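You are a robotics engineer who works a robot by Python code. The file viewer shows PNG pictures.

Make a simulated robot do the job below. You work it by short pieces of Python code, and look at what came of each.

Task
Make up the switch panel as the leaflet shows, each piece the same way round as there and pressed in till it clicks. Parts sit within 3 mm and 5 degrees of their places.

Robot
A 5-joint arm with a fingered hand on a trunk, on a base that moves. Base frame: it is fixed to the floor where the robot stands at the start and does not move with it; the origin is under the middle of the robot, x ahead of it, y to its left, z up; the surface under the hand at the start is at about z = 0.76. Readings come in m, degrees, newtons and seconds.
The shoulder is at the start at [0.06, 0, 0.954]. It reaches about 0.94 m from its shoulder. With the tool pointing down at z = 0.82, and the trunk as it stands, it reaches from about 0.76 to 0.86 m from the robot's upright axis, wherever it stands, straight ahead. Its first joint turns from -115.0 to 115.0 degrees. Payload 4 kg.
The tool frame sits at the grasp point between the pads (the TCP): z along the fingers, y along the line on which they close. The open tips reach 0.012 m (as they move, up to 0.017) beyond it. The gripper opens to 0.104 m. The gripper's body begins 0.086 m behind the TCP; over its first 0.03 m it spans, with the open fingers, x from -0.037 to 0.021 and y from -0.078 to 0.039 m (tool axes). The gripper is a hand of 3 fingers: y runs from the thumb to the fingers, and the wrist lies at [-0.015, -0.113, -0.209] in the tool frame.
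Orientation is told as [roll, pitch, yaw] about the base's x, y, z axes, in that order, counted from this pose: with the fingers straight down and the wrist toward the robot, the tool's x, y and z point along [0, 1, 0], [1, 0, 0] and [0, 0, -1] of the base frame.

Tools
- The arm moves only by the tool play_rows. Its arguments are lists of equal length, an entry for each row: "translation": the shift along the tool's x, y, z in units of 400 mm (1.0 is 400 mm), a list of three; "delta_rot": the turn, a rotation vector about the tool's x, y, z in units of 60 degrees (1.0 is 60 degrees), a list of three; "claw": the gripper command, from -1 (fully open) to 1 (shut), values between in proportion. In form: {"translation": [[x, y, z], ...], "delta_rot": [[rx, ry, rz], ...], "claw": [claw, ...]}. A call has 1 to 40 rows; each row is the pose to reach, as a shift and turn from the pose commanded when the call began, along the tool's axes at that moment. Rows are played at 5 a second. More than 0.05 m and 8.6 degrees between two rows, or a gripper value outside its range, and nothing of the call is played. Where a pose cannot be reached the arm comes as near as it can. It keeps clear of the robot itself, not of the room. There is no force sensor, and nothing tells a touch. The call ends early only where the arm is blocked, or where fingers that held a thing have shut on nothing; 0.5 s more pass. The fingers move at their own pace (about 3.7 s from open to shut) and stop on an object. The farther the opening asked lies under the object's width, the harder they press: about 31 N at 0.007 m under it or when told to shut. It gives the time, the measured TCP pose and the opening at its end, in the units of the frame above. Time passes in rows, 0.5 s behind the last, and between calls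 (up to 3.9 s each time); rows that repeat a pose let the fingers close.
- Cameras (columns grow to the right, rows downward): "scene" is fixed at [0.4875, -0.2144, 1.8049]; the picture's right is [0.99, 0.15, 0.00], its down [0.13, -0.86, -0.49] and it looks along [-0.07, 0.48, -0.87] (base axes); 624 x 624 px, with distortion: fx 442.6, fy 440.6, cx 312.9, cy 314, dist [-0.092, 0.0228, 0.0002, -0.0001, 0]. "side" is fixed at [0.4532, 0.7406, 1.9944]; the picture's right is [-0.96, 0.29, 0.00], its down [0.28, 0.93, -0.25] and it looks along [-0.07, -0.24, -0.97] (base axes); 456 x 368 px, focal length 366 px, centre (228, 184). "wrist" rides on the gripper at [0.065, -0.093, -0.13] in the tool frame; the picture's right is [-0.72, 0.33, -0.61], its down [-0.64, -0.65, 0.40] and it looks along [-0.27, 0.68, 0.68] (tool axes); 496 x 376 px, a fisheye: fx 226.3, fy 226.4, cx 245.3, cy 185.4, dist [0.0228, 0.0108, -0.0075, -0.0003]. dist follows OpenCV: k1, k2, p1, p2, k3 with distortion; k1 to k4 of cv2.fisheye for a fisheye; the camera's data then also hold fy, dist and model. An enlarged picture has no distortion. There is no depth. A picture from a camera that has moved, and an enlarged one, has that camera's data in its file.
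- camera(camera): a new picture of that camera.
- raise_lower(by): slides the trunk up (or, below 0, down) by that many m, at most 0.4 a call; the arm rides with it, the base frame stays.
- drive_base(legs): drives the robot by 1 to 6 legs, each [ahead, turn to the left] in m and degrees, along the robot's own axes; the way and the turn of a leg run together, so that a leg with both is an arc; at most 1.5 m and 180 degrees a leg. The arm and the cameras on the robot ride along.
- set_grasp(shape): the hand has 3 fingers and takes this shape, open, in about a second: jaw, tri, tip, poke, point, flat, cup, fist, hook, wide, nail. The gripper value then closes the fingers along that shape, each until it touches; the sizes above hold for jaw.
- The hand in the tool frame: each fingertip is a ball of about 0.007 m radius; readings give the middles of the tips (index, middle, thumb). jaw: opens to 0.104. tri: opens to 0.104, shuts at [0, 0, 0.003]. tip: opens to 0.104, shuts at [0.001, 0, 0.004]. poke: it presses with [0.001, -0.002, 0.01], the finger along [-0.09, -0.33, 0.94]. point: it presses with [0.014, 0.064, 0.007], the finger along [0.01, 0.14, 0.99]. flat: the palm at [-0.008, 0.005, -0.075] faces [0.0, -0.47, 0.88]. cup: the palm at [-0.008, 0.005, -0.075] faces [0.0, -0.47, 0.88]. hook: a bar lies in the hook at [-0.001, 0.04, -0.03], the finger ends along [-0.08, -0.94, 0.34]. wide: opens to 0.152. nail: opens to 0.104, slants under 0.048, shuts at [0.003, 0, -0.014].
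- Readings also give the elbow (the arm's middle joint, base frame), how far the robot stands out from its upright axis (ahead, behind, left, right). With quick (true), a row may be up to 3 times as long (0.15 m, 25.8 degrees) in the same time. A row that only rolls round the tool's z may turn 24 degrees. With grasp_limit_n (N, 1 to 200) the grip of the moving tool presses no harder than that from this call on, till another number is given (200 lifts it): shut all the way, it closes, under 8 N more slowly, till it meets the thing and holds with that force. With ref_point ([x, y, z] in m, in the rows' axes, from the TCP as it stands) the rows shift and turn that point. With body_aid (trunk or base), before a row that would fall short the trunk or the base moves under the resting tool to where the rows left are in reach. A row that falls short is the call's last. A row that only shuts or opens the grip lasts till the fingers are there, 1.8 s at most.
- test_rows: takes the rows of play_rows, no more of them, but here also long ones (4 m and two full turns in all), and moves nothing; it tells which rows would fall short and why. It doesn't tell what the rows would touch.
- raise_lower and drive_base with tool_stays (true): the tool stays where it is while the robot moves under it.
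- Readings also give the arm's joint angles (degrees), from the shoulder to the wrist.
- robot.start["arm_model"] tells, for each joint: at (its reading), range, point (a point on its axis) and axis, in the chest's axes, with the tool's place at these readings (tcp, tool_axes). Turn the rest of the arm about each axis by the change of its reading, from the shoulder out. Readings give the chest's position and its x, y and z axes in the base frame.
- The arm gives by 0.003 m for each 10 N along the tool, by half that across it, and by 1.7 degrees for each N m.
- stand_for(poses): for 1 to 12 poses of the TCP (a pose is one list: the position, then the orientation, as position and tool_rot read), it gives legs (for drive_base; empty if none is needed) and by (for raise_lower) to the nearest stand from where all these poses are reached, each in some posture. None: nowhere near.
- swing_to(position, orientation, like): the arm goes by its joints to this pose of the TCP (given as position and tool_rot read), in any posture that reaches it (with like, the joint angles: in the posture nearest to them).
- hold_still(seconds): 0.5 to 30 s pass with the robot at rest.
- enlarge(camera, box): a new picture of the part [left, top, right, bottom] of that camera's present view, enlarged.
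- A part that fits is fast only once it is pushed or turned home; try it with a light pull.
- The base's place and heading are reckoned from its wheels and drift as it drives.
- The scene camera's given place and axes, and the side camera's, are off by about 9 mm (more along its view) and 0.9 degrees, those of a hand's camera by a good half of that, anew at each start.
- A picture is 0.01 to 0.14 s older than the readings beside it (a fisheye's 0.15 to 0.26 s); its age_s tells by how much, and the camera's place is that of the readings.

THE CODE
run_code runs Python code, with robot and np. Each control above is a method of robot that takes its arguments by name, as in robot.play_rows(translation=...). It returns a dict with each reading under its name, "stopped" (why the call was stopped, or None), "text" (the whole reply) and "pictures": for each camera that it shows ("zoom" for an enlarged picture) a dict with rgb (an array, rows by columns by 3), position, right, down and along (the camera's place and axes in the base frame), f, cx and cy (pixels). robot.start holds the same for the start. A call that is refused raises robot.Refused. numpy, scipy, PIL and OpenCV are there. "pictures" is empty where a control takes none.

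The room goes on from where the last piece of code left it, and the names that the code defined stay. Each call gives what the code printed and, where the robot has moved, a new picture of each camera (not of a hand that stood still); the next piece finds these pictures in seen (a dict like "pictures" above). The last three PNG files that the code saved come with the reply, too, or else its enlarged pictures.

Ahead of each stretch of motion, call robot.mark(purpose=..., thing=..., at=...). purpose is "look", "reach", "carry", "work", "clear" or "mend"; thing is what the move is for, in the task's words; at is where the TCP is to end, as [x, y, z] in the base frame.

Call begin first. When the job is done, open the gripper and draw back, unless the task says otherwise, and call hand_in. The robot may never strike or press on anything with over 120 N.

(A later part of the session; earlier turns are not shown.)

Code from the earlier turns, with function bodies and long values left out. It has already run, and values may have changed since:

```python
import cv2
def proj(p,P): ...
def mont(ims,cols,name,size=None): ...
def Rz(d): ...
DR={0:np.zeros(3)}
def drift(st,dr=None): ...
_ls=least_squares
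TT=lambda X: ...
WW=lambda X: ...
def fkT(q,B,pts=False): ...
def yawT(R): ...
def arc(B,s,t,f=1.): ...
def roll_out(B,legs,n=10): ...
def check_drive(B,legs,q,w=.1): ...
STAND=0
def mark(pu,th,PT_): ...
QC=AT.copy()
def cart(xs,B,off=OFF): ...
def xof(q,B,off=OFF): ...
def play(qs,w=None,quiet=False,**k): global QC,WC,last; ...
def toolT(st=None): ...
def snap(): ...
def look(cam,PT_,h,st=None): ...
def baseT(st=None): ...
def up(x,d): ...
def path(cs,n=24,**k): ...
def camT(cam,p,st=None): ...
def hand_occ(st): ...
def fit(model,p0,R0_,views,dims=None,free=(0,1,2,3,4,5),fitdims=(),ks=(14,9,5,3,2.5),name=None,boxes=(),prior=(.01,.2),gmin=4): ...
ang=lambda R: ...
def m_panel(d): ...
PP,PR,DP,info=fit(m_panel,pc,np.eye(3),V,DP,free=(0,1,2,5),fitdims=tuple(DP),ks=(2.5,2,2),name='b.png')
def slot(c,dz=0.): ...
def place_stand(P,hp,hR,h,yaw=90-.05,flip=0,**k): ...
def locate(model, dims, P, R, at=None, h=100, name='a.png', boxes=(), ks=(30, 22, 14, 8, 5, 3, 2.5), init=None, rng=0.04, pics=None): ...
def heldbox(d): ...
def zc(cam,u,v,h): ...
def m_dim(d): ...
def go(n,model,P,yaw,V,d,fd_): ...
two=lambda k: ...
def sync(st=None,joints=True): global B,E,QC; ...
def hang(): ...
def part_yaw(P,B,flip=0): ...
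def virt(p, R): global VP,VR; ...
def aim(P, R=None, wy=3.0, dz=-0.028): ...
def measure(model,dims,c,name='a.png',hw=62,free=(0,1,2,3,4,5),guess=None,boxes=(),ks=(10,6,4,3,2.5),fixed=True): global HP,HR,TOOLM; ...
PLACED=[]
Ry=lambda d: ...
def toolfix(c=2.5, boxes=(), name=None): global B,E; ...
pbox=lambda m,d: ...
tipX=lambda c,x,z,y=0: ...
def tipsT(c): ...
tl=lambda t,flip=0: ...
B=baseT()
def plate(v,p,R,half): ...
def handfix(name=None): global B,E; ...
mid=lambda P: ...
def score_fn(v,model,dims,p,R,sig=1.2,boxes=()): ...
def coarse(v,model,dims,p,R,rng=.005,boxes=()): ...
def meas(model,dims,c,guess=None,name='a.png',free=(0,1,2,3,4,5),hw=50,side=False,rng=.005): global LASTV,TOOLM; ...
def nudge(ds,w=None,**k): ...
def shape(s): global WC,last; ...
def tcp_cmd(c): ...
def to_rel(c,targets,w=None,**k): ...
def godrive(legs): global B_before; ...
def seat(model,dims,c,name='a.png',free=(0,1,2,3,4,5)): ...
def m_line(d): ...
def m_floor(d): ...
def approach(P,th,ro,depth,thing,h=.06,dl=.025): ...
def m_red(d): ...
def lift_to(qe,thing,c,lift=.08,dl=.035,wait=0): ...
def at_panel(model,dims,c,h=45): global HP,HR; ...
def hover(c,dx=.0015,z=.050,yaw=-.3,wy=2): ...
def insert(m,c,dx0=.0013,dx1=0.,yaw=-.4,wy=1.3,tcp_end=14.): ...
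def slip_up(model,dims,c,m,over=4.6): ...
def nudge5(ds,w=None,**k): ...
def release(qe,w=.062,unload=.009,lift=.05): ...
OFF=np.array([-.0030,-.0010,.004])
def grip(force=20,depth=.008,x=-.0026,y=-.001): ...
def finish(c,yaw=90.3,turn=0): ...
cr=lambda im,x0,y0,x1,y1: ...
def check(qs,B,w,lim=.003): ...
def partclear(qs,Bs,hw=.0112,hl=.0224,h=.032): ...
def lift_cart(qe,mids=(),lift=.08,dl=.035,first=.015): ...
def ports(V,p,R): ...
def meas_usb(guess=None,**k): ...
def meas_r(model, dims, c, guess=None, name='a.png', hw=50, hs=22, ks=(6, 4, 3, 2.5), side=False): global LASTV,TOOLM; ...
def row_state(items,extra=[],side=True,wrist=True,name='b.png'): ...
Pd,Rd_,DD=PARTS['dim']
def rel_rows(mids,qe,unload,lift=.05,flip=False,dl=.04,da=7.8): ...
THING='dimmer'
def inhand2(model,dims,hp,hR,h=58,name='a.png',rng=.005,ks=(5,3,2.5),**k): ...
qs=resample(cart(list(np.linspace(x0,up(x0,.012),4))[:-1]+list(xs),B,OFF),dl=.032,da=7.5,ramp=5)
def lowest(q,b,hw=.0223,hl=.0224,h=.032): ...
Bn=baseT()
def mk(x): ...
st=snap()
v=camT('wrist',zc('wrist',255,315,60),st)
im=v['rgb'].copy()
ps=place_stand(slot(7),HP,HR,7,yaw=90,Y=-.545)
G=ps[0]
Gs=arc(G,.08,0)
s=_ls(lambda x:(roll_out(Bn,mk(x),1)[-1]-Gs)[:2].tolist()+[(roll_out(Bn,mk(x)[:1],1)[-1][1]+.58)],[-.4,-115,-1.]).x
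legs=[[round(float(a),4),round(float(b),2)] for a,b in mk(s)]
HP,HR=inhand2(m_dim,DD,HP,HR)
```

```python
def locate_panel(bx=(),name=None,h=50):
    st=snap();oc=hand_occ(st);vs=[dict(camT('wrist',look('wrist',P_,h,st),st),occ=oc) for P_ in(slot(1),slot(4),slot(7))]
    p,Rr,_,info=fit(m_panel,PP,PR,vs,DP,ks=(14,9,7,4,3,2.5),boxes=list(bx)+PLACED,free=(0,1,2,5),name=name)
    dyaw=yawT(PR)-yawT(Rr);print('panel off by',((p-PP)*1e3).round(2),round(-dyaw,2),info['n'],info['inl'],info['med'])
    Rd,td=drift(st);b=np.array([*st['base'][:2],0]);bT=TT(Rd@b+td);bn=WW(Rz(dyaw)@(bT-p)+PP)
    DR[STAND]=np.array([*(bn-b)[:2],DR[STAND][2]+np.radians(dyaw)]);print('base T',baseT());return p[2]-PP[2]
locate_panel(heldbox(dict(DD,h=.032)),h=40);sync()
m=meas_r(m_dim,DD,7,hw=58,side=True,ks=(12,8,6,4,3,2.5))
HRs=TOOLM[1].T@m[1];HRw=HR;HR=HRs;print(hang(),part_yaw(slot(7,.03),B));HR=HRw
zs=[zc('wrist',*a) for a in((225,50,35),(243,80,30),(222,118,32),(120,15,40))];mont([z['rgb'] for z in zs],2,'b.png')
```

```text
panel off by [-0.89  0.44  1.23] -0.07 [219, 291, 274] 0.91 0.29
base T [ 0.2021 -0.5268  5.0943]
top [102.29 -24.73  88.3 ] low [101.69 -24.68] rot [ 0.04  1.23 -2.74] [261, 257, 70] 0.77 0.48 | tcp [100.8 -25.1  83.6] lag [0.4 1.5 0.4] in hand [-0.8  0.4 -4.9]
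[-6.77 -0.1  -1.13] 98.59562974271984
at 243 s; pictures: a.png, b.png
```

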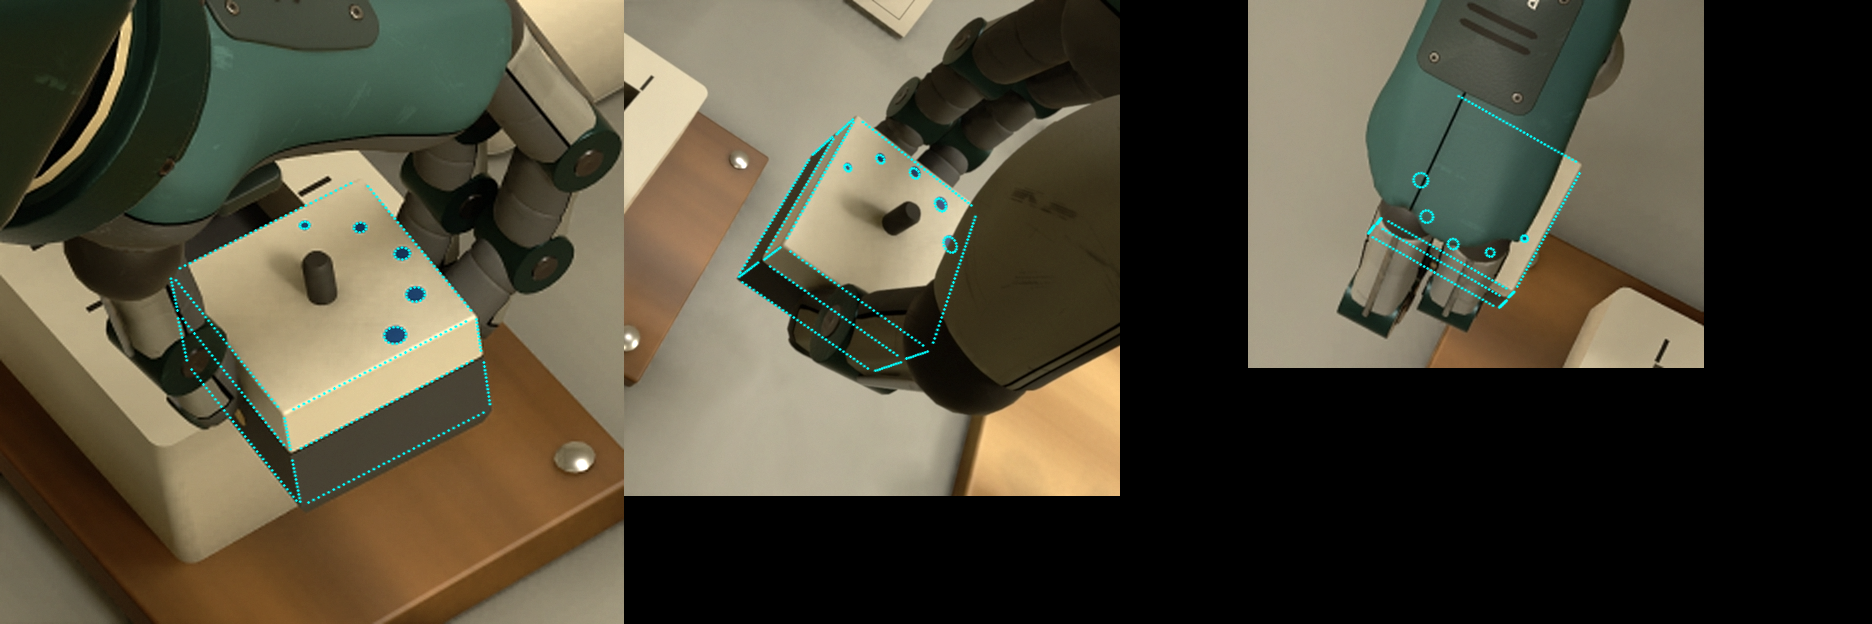

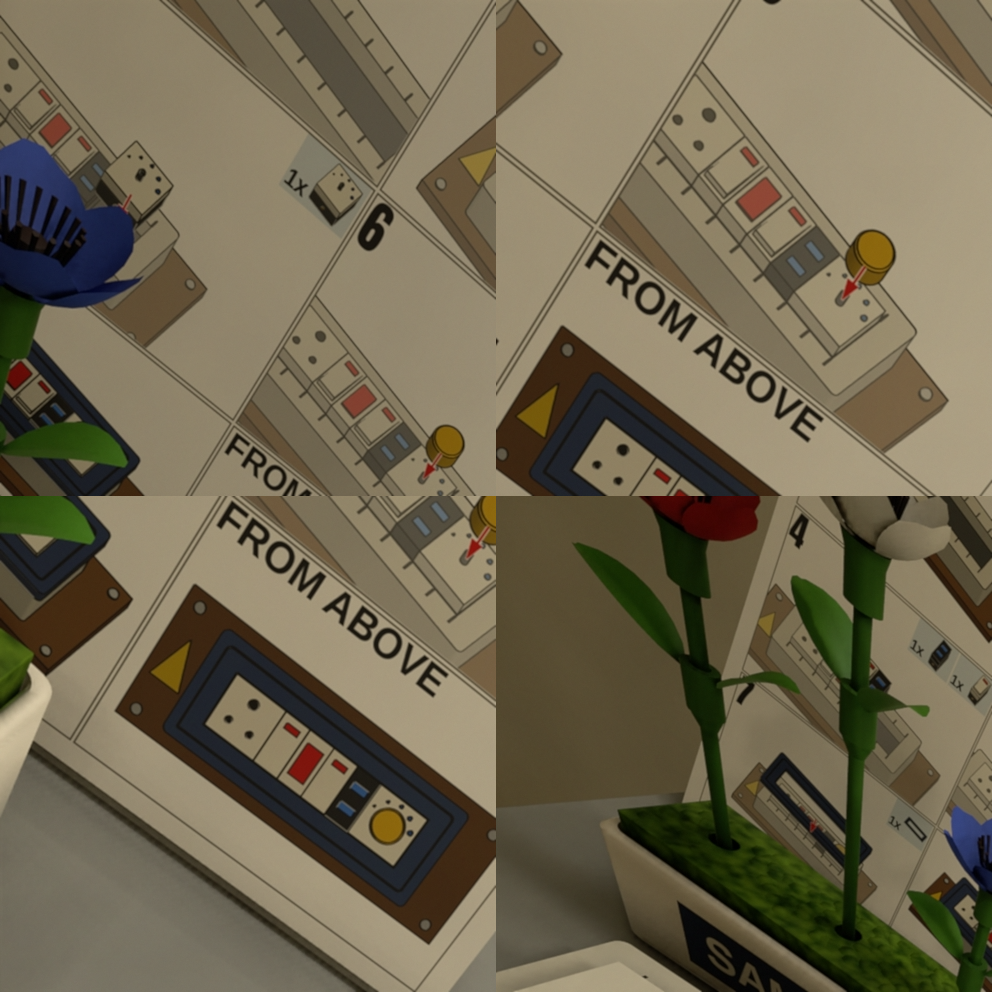

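```python
def joint_rot(model,dims,V,p,R,boxes=(),n=4):
    V=[dict(v) for v in V[:2]]
    for it in range(n):
        ps_=[fit(model,p,R,[v],dims,ks=(7,4,3,2.5),boxes=boxes,free=(0,1,2))[0] for v in V]
        d=ps_[1]-ps_[0];u_=V[0]['position']-p;u_/=np.linalg.norm(u_);d=d-u_*(d@u_);V[0]['position']=V[0]['position']+d
        p,R,_,i=fit(model,ps_[1],R,V,dims,ks=(3,2.5),boxes=boxes)
    print('rot',ang(PR.T@R),i['inl'],i['med'],'scene shift',((V[0]['position']-LASTV[0]['position'])*1e3).round(2));return p,R
p_,R_=toolT();p,R=joint_rot(m_dim,DD,LASTV,p_+R_@HP,m[1]);HP,HR=R_.T@(p-p_),R_.T@R;print(HP,hang(),part_yaw(slot(7,.03),B))
finish(7,yaw=89.95,turn=2)
locate(m_panel,DP,PP,PR,at=slot(3.5),h=95,boxes=heldbox(dict(DD,h=.032))+PLACED,name=None,rng=.015);locate_panel(heldbox(dict(DD,h=.032)));sync();print(B,part_yaw(slot(7,.03),B))
```

```text
rot [-0.09  0.76 -2.81] 0.95 0.28 scene shift [-1.19 -0.39  0.86]
[-0.0001 -0.0004 -0.0065] [-7.24  0.02 -1.22] 97.9363450554305
legs [[-0.0779, 2]] end [ 0.1246 -0.535   7.0943] leg clr 0.195 Y -0.535 -0.527 tcpY max -0.025 {}
{'stopped': None, 'time_s': 244.0, 'position': [0.0723, 0.687, 0.8917], 'tool_rot': [7.8, -0.1, 50.3], 'gripper_width': 0.0344, 'fingertips': [[0.0061, 0.0263, 0.004], [-0.01, 0.0263, 0.0038], [-0.0001, -0.0269, 0.0034]], 'joint angles': [-93.5, 7.8, 0.0, 120.1, 0.0, 14.3, 12.9], 'robot x, y, heading': [-0.2038, 0.268, -32.9], 'chest position': [-0.2081, 0.2676, 0.9539]}
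base T [ 0.1255 -0.5355  7.0506]
seen off by [-2.4 -1.2  0.4] 0.16 {'n': [312], 'inl': 0.83, 'med': 0.24, 'sd': [0.12, 0.13, 0.23, 1.08]}
base T [ 0.1264 -0.5347  6.8862]
panel off by [-0.44  0.41 -0.41] -0.02 [253, 232, 121] 0.87 0.29
base T [ 0.1271 -0.535   6.9093]
[ 0.1271 -0.535   6.9093] 90.20078604675815
at 244 s; pictures: scene, wrist, side, 717_zoom.png, 718_zoom.png, 719_zoom.png
```

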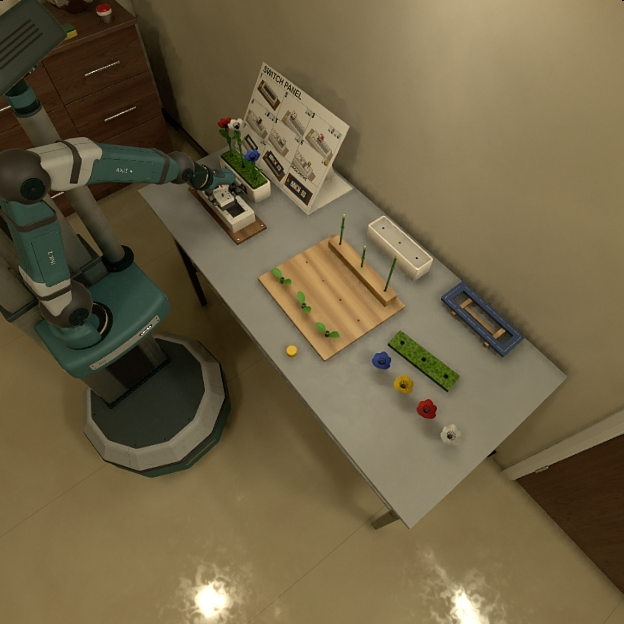

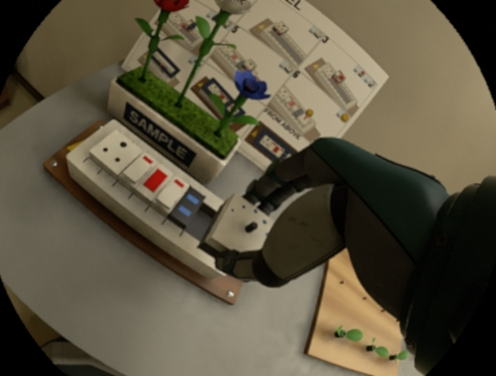

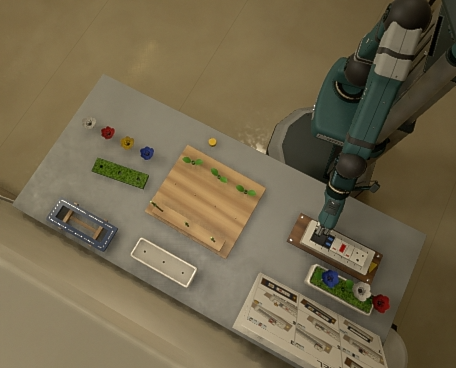

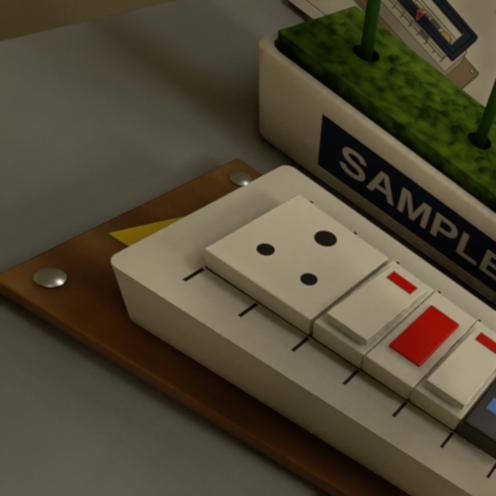

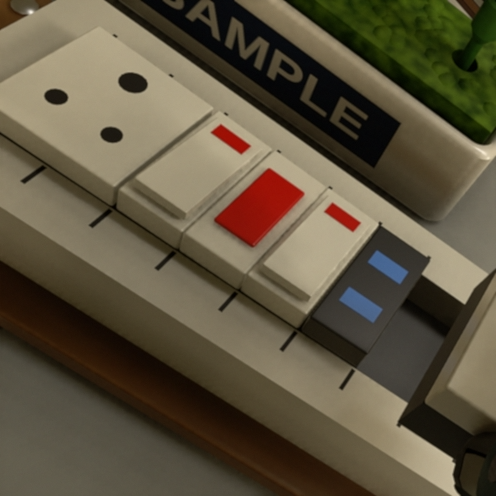

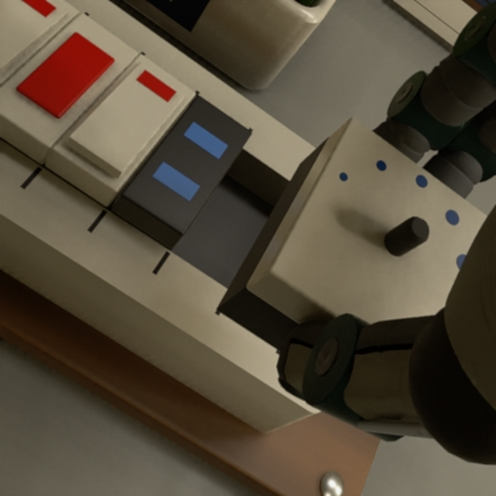

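```python
def tail(qs,fs=(.55,.85,.97,1.)):
    a,b=np.array(qs[-2]),np.array(qs[-1]);return list(qs[:-1])+[a+(b-a)*f for f in fs]
p_,R_=toolT();virt(p_+R_@HP,R_@HR)
q=aim(slot(7,.038)+[.004,0,0],R=PR,wy=2);g=xof(q,B,OFF);x0=xof(QC,B,OFF);qs=tail(path([up(g,x0[2]-g[2]),up(g,.02),g],dl=.022,ramp=4));check(qs,B,.045);play(qs,quiet=True)
m=meas(m_dim,DD,7,hw=60)
```

```text
left over (tilt x, tilt y, yaw) [ 0.   -0.11 -0.02]
10 rows; clearance {} joint margin [ 18.  26.  28. 100. 159.]
top [ 3.28  0.45 38.23] low [3.22 0.64] rot [0.4  0.1  0.96] [266, 235] 0.92 0.25 | tcp [ 1.8  0.3 32.6] lag [-1.2  1.2  0.7] in hand [-0.8  0.1 -5.7]
at 246 s; pictures: scene, wrist, side, a.png
```

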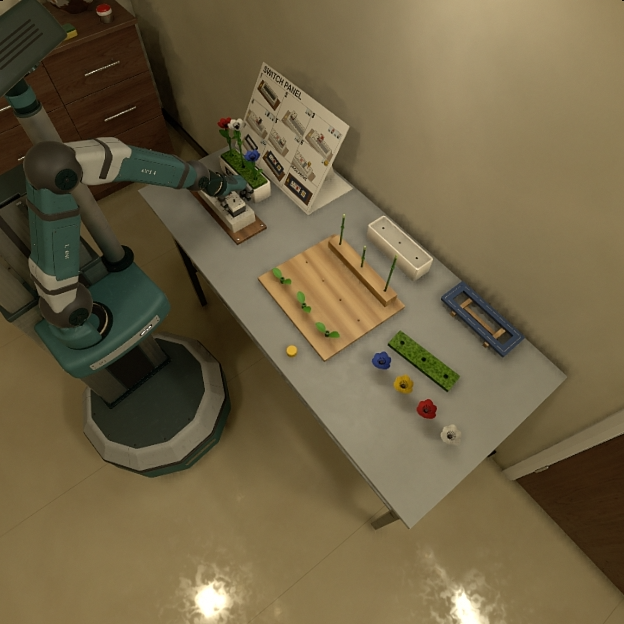

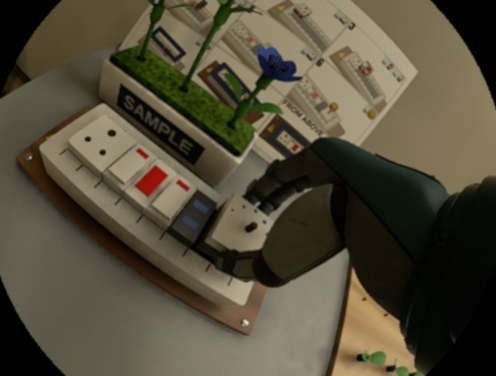

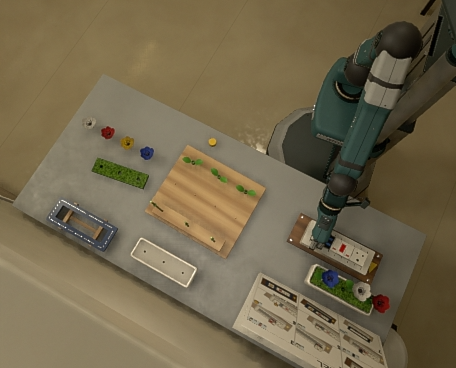

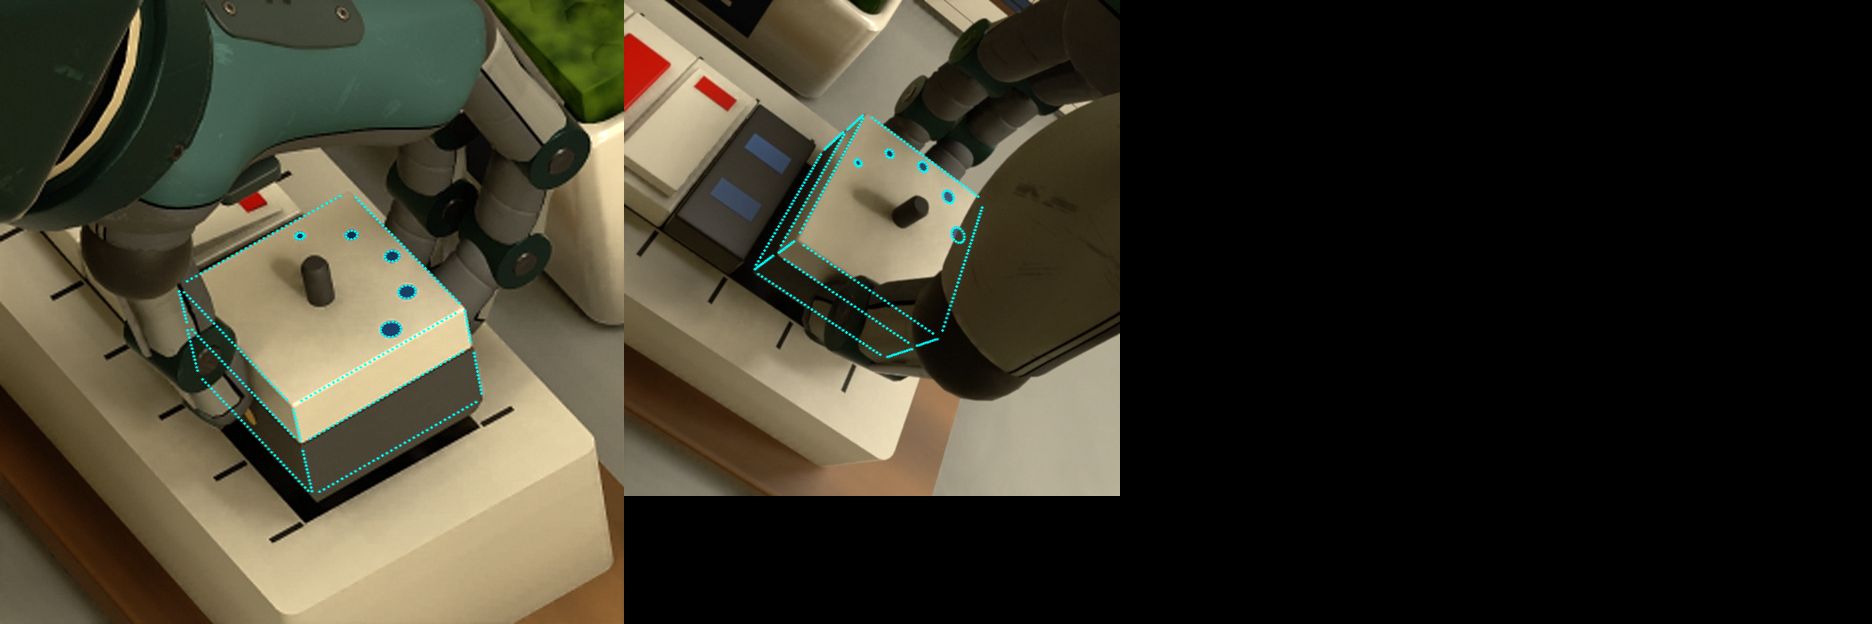

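```python
virt(*m);q=aim(slot(7,.030)+[.0001,0,0],R=PR,wy=2.5);g=xof(q,B,OFF);x0=xof(QC,B,OFF)
xs=[]
for f,z in((.35,37.5),(.7,36.5),(.95,35),(1,33),(1,31),(1,29),(1,27),(1,25.5),(1,24.5),(1,24.2)):
    x=x0+(g-x0)*f;x[2]=g[2]+(z-30)*1e-3;xs.append(x)
mark('work',THING,slot(7,.014));play(cart(xs,B,OFF),quiet=True)
m=meas(m_dim,DD,7,guess=(slot(7,.025)+[.0004,0,0],PR),hw=60)
```

```text
left over (tilt x, tilt y, yaw) [-0.02  0.88  0.1 ]
top [ 0.24 -0.11 25.32] low [ 0.34 -0.02] rot [ 0.17 -0.21 -0.19] [265, 185] 0.97 0.21 | tcp [-1.1  0.1 19.2] lag [-1.3  1.6  1.3] in hand [-0.5 -0.3 -6.2]
at 248 s; pictures: scene, wrist, side, a.png
```

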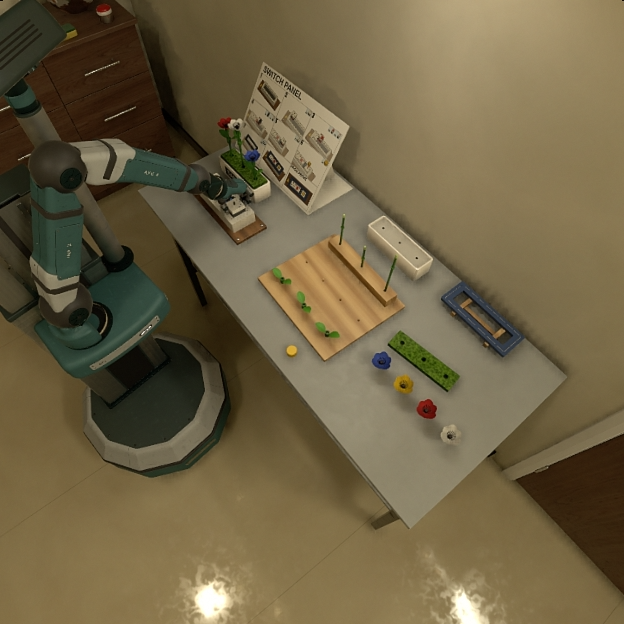

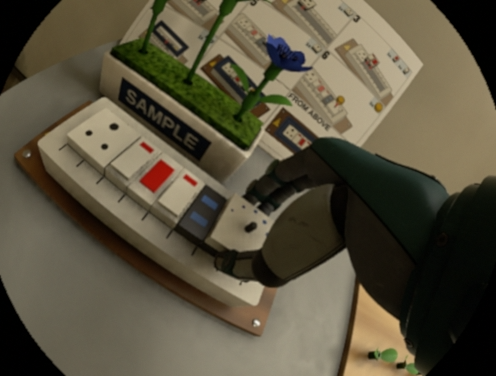

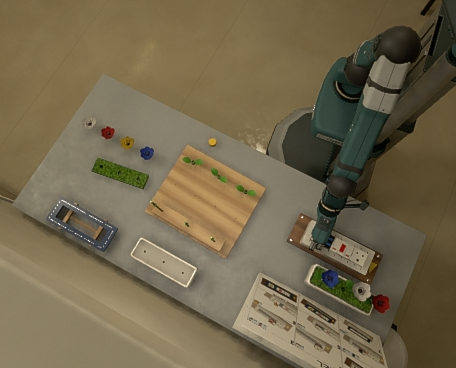

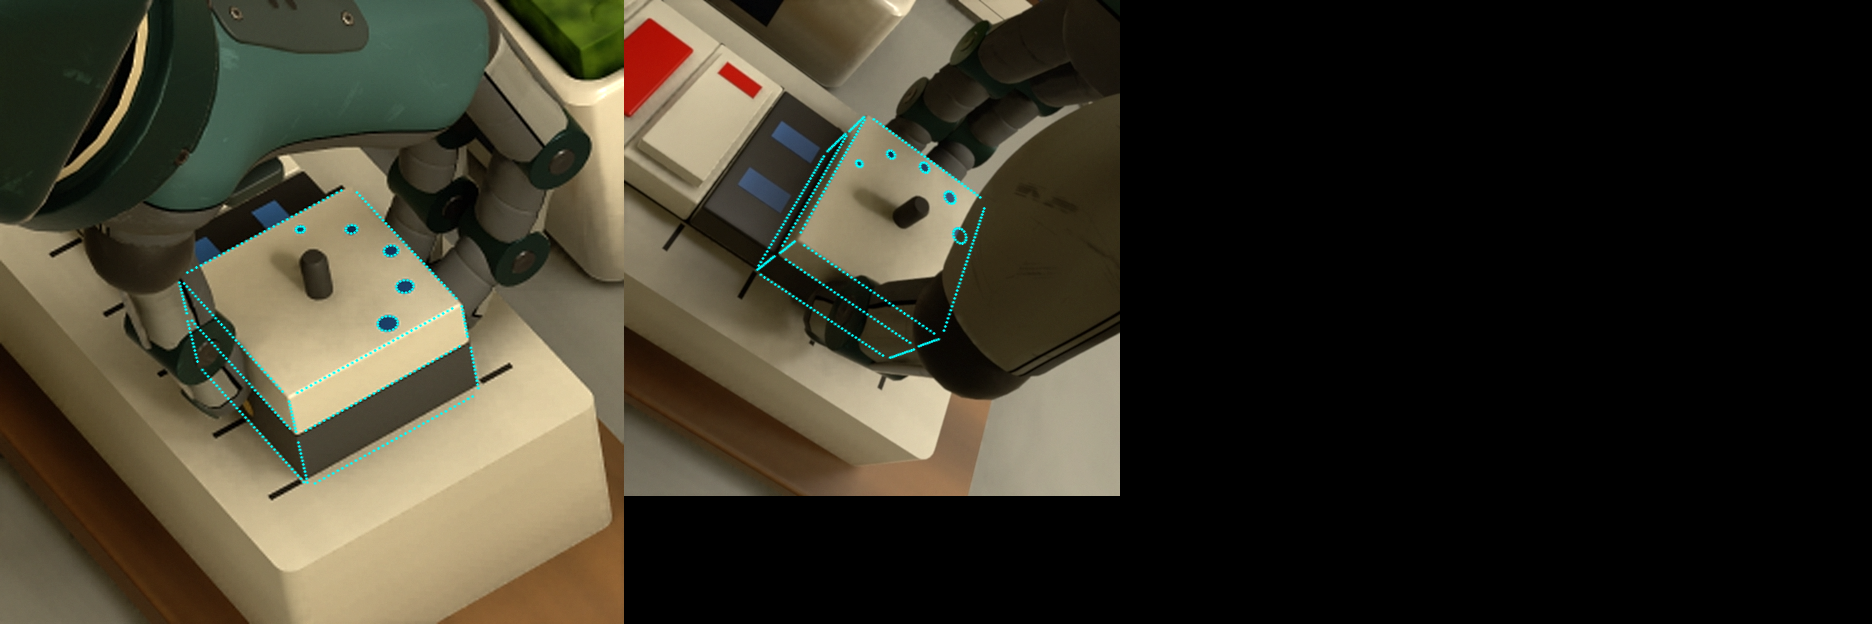

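```python
nudge([(0,.1,-1.5),(0,.2,-3.5),(0,.3,-5.5),(0,.3,-7),(0,.3,-7.6),(0,.3,-7.7)])
m=meas(m_dim,DD,7,guess=(slot(7,.021)+[.0003,0,0],PR),hw=60,rng=.004)
assert m[0][2]-PP[2]<.0222
d=(m[0][2]-fkT(QC,B)[0][2])*1e3+4.2;print(d)
nudge([(0,0,d*f) for f in(.05,.12,.2,.35,.5,.65,.8,.92,.99,1)],0,grasp_limit_n=1.5)
m=meas(m_dim,DD,7,guess=m,hw=60,rng=.005)
```

```text
t 249.6 w 0.0345 z 0.824 [[0.0061, 0.0244, 0.0041], [-0.0095, 0.0262, 0.0028], [0.0021, -0.028, 0.0036]]
top [ 0.48 -0.14 20.8 ] low [ 0.52 -0.08] rot [ 0.14 -0.1  -0.47] [233, 146] 0.99 0.17 | tcp [-0.4  0.4 14.6] lag [-0.6  1.5  4.3] in hand [-0.  -0.5 -6.3]
14.742427215489368
t 251.9 w 0.0394 z 0.8338 [[0.005, 0.0264, 0.0041], [-0.0109, 0.0276, 0.0042], [-0.0001, -0.0296, 0.003]]
top [-0.78  0.9  27.8 ] low [-1.84  0.68] rot [-0.47  2.16 -0.24] [274, 139] 0.87 0.32 | tcp [-0.4  0.7 25.6] lag [-0.6  1.8  0.6] in hand [ 0.7  0.2 -2.1]
at 252 s; pictures: scene, wrist, side, a.png
```

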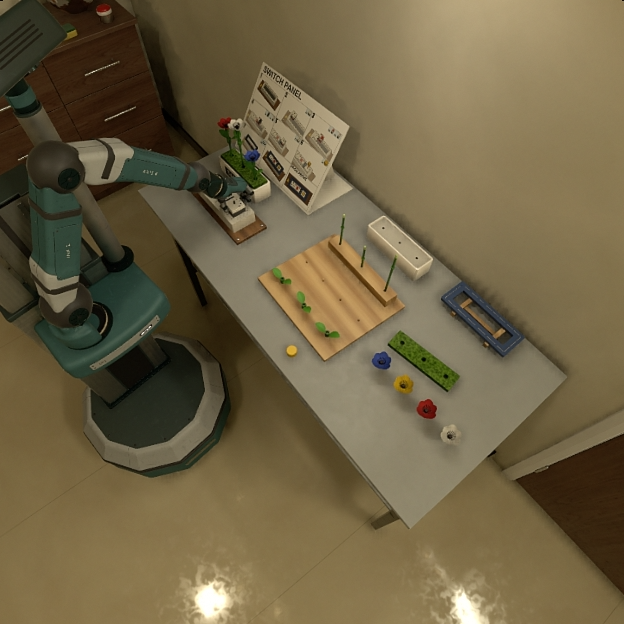

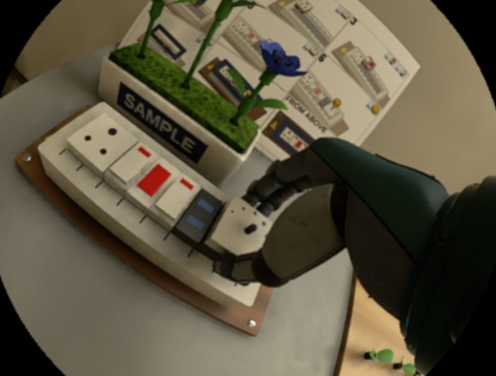

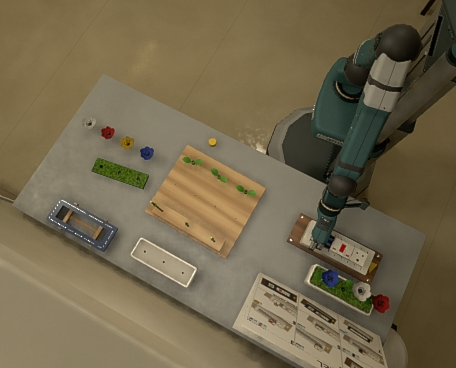

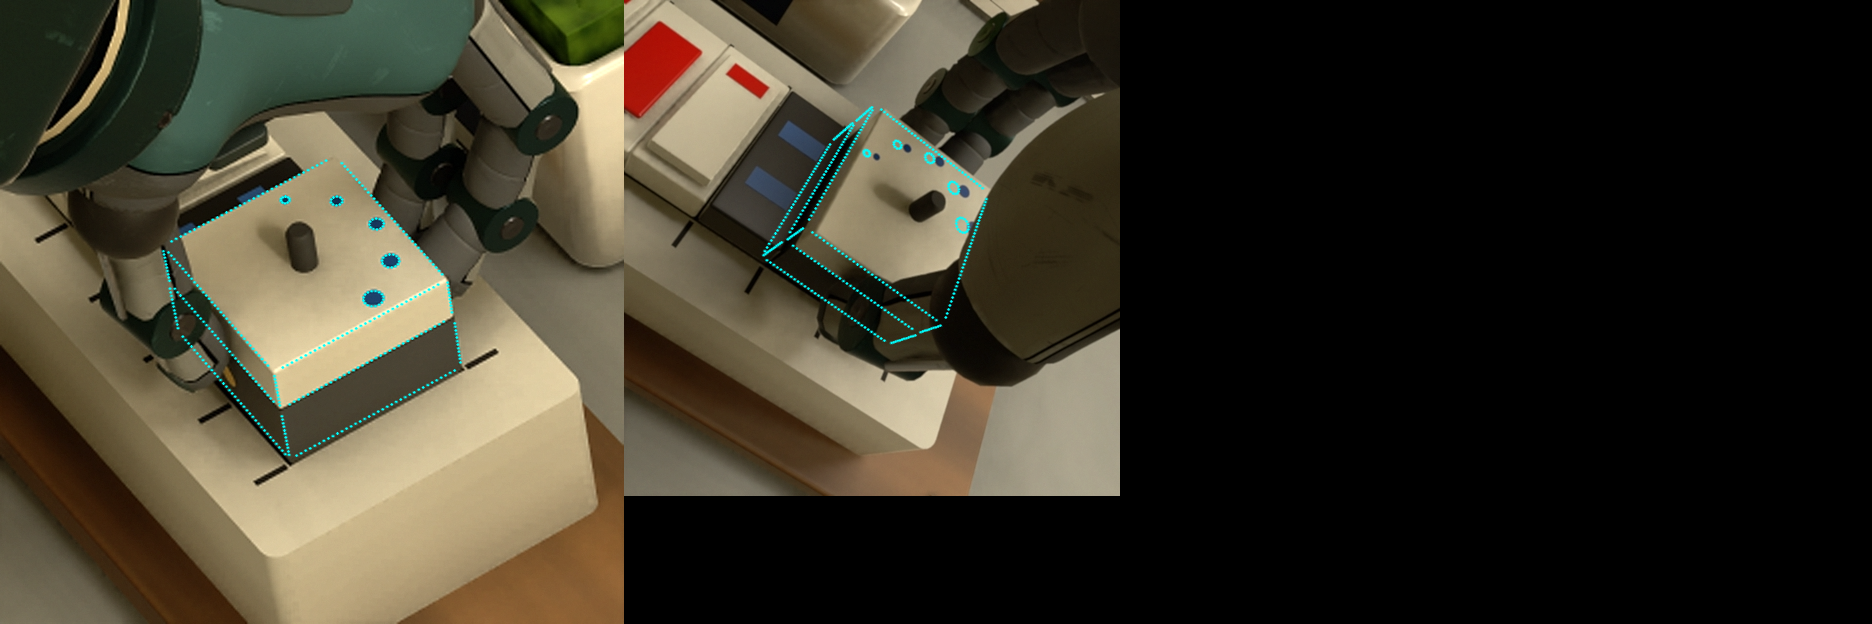

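```python
m=meas(m_dim,DD,7,guess=(slot(7,.030)+[.001,0,0],PR),hw=60,rng=.004)
```

```text
top [ 1.54 -0.21 30.45] low [ 0.67 -0.43] rot [-0.45  1.77 -0.29] [286, 231] 0.93 0.22 | tcp [-0.4  0.7 25.6] lag [-0.6  1.8  0.6] in hand [-1.3 -0.9 -5.1]
at 252 s; pictures: a.png
```

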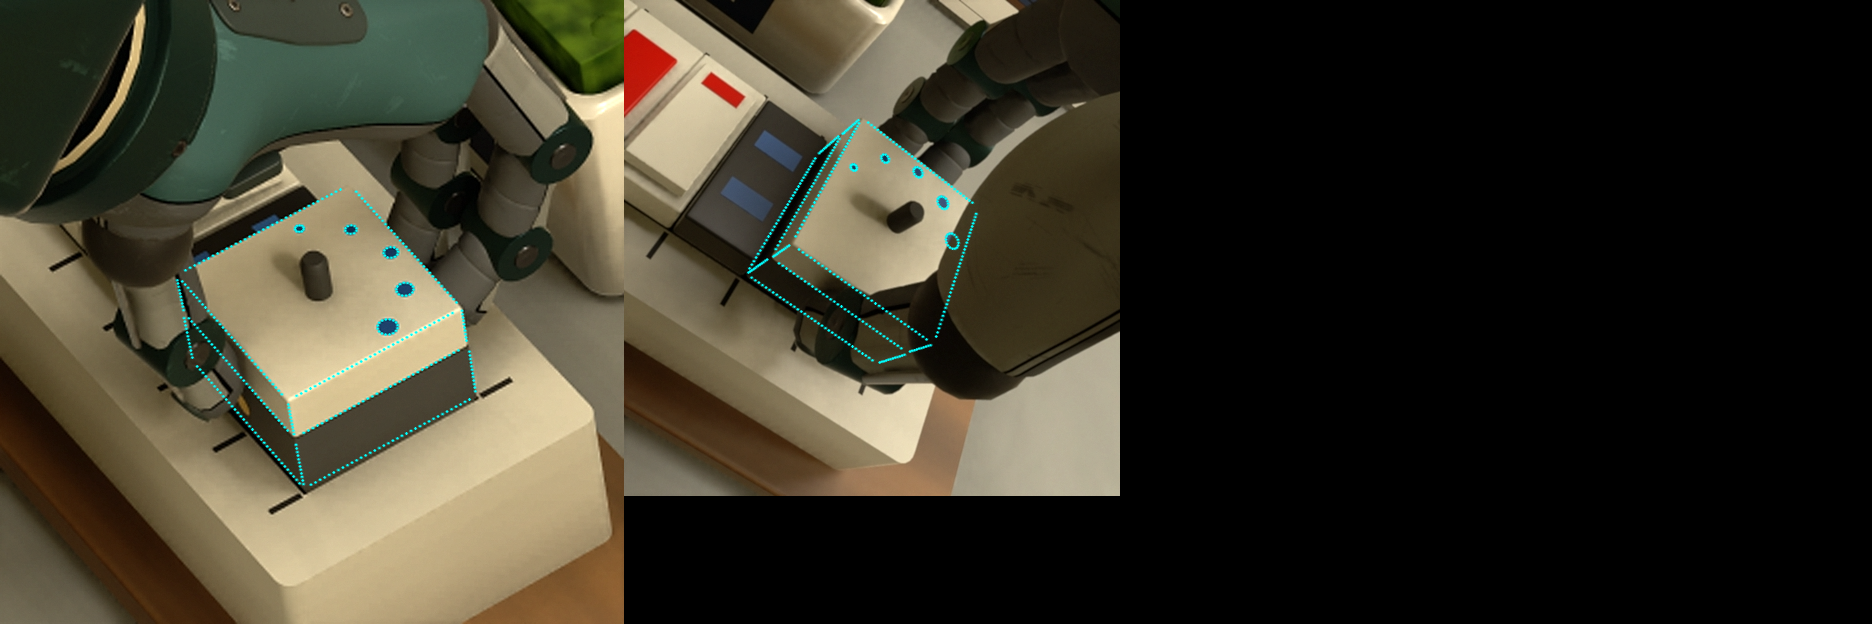

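```python
mark('mend',THING,slot(7,.026))
ds=[(-.4,.3,-.5),(-.6,.3,-2),(-.7,.2,-4),(-.7,.1,-6),(-.7,0,-8),(-.7,0,-9),(-.7,0,-9.2),(-.7,0,-9.1),(-.7,0,-8.8),(-.9,0,-7),(-1.2,0,-4),(-1.5,0,-1.5),(-1.7,0,0),(-1.7,0,.2)]
nudge(ds,[0]*6+[.052]*8)
m=meas(m_dim,DD,7,guess=(slot(7,.022)+[.0004,0,0],PR),hw=60,rng=.005)
```

```text
t 255.4 w 0.052 z 0.8332 [[0.0067, 0.0331, 0.005], [-0.0114, 0.0332, 0.004], [-0.0001, -0.0343, 0.0029]]
top [ 0.82  0.1  24.47] low [ 0.43 -0.07] rot [-0.37  0.8  -0.17] [316, 211] 0.94 0.21 | tcp [-2.8  0.  23.9] lag [-1.3  1.2 -1.3] in hand [-3.5  0.  -1.1]
at 255 s; pictures: scene, wrist, side, a.png
```

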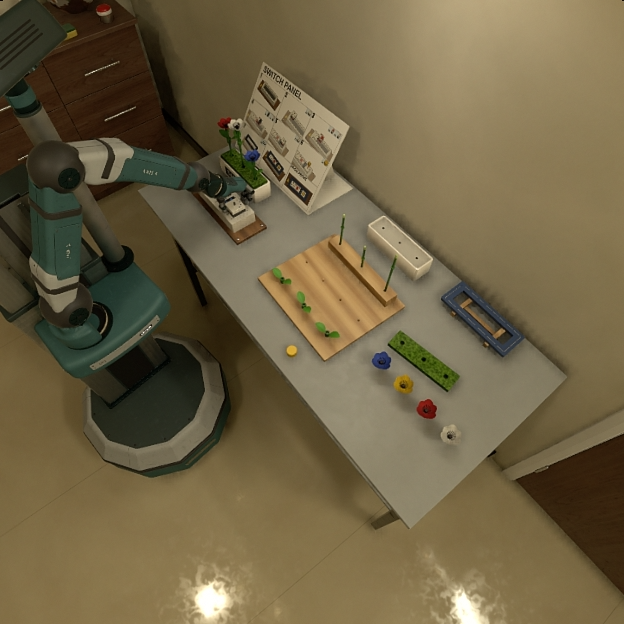

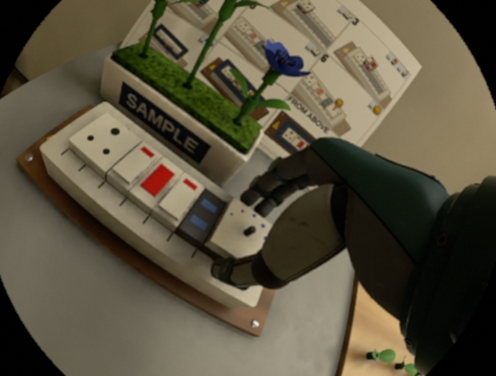

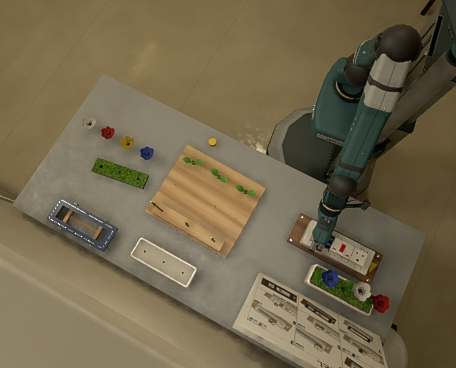

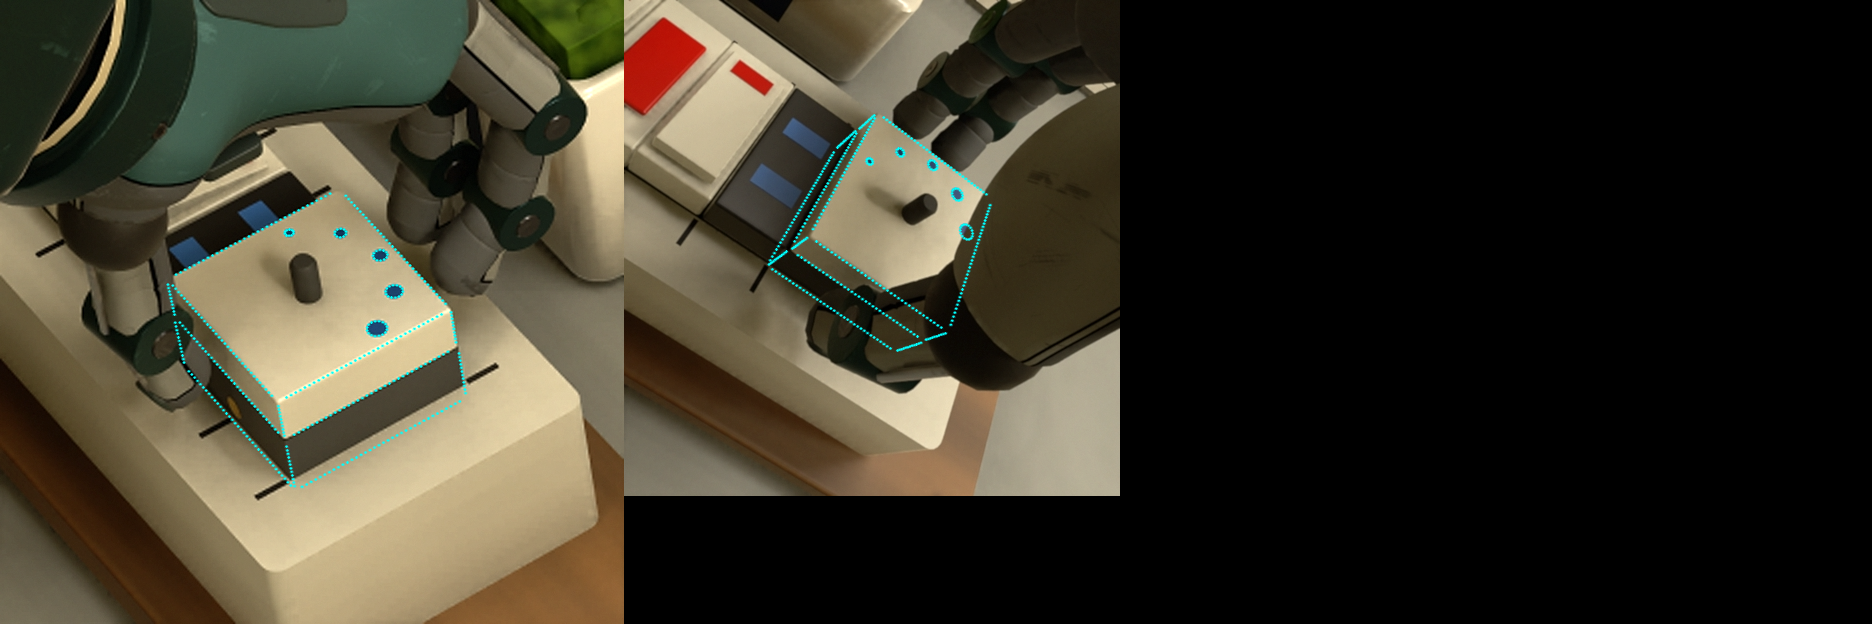

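```python
mark('work',THING,slot(7,.015))
nudge([(.3,.5,2),(.4,.7,3.2),(.4,.7,3.3),(.4,.7,3.3)],[.052,.052,.052,0],grasp_limit_n=25)
m=meas(m_dim,DD,7,guess=m,hw=60,rng=.004)
```

```text
t 257.3 w 0.0348 z 0.8369 [[0.0057, 0.0245, 0.0041], [-0.0109, 0.0247, 0.004], [-0.0005, -0.0288, 0.0022]]
top [ 0.76 -0.1  24.93] low [ 0.34 -0.03] rot [0.16 0.85 0.2 ] [274, 199] 0.93 0.22 | tcp [-2.1  1.1 28.5] lag [-0.9  1.6 -0. ] in hand [-3.3 -1.2  3.1]
at 257 s; pictures: scene, wrist, side, a.png
```

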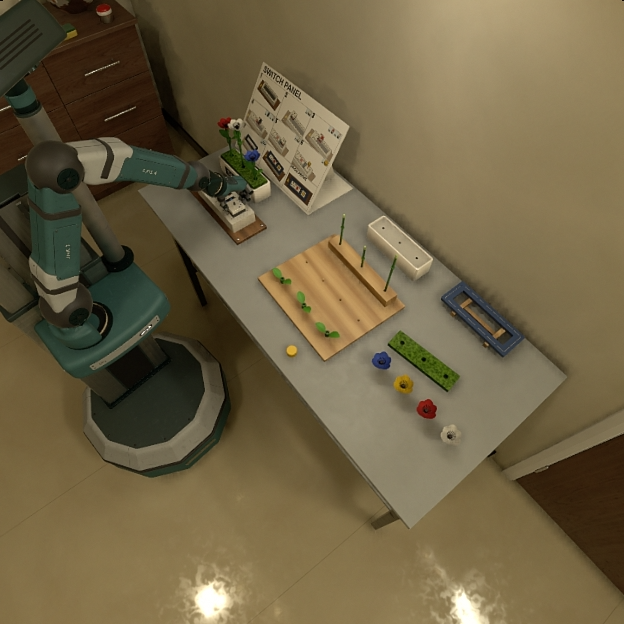

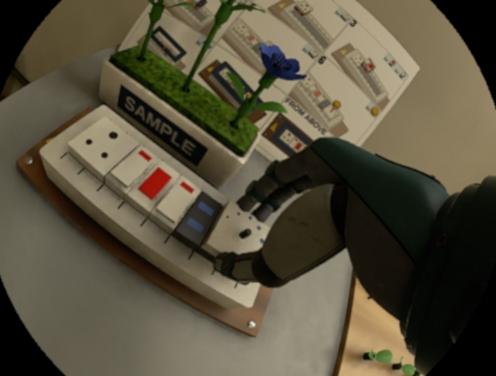

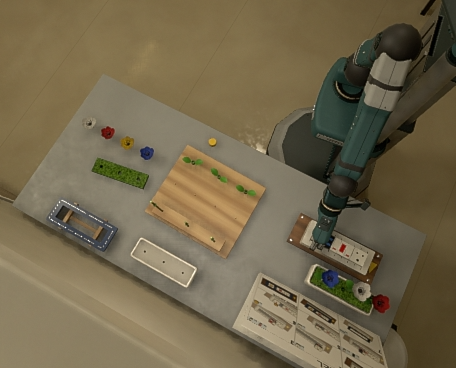

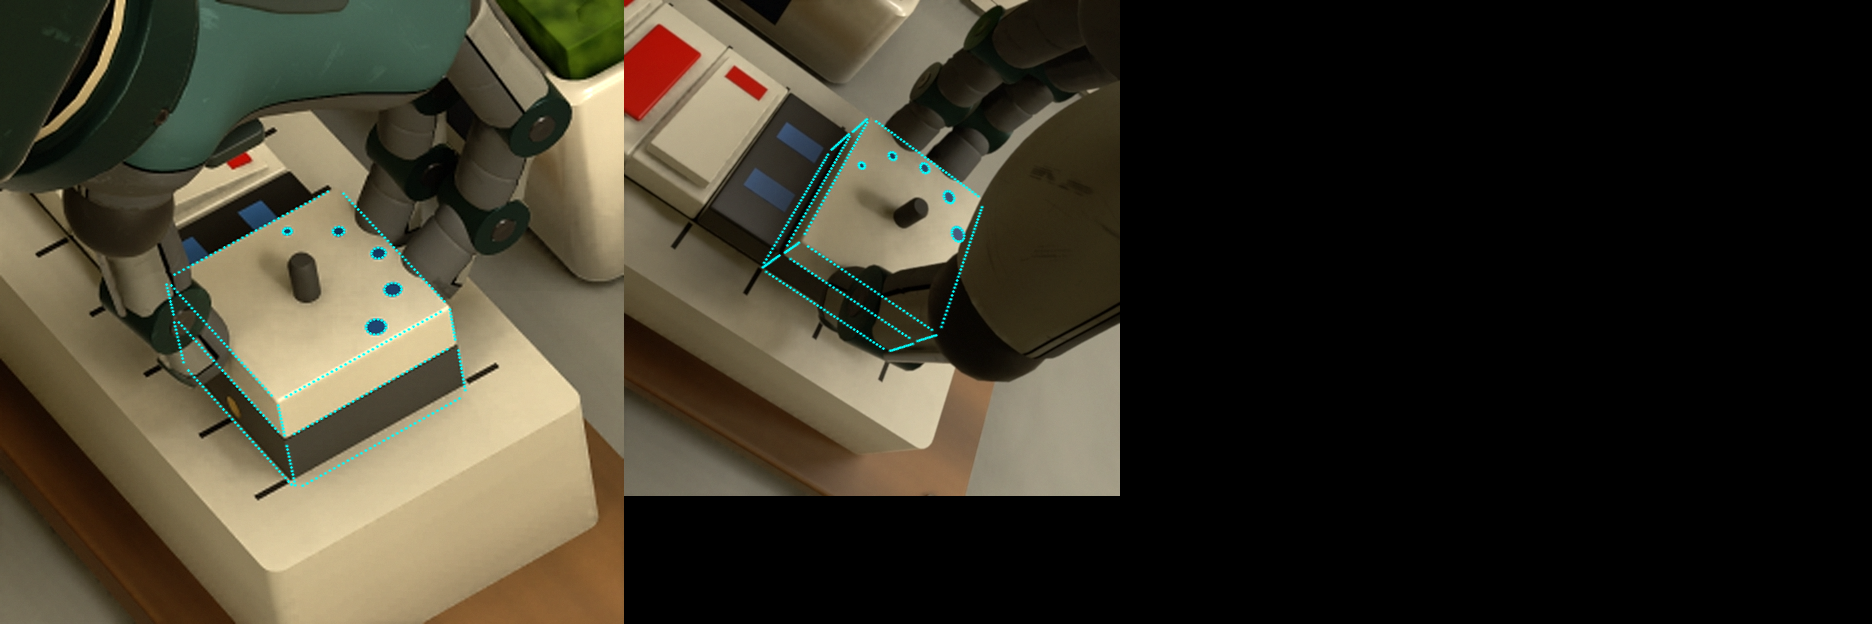

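```python
nudge5([(0,0,-d,0,0) for d in(1.5,4,6.5,9,11.5,14,16.5,18.5)]+[(0,.2,-20.3,.4,0),(0,.4,-21.5,.8,0),(0,.5,-22.2,1.1,0),(0,.5,-22.3,1.1,0)])
m=meas(m_dim,DD,7,guess=(slot(7,.0125)+[.0004,0,0],PR),hw=60,rng=.004)
```

```text
t 259.7 w 0.0342 [[0.0056, 0.0236, 0.004], [-0.0112, 0.0239, 0.0024], [0.0004, -0.0306, 0.0034]]
top [ 0.48 -0.19 12.35] low [ 0.67 -0.23] rot [-0.08 -0.38 -0.06] [220, 133] 0.99 0.19 | tcp [-2.5  2.1 15. ] lag [-1.3  2.   8.8] in hand [-3.3 -2.3  2.3]
at 260 s; pictures: scene, wrist, side, a.png
```

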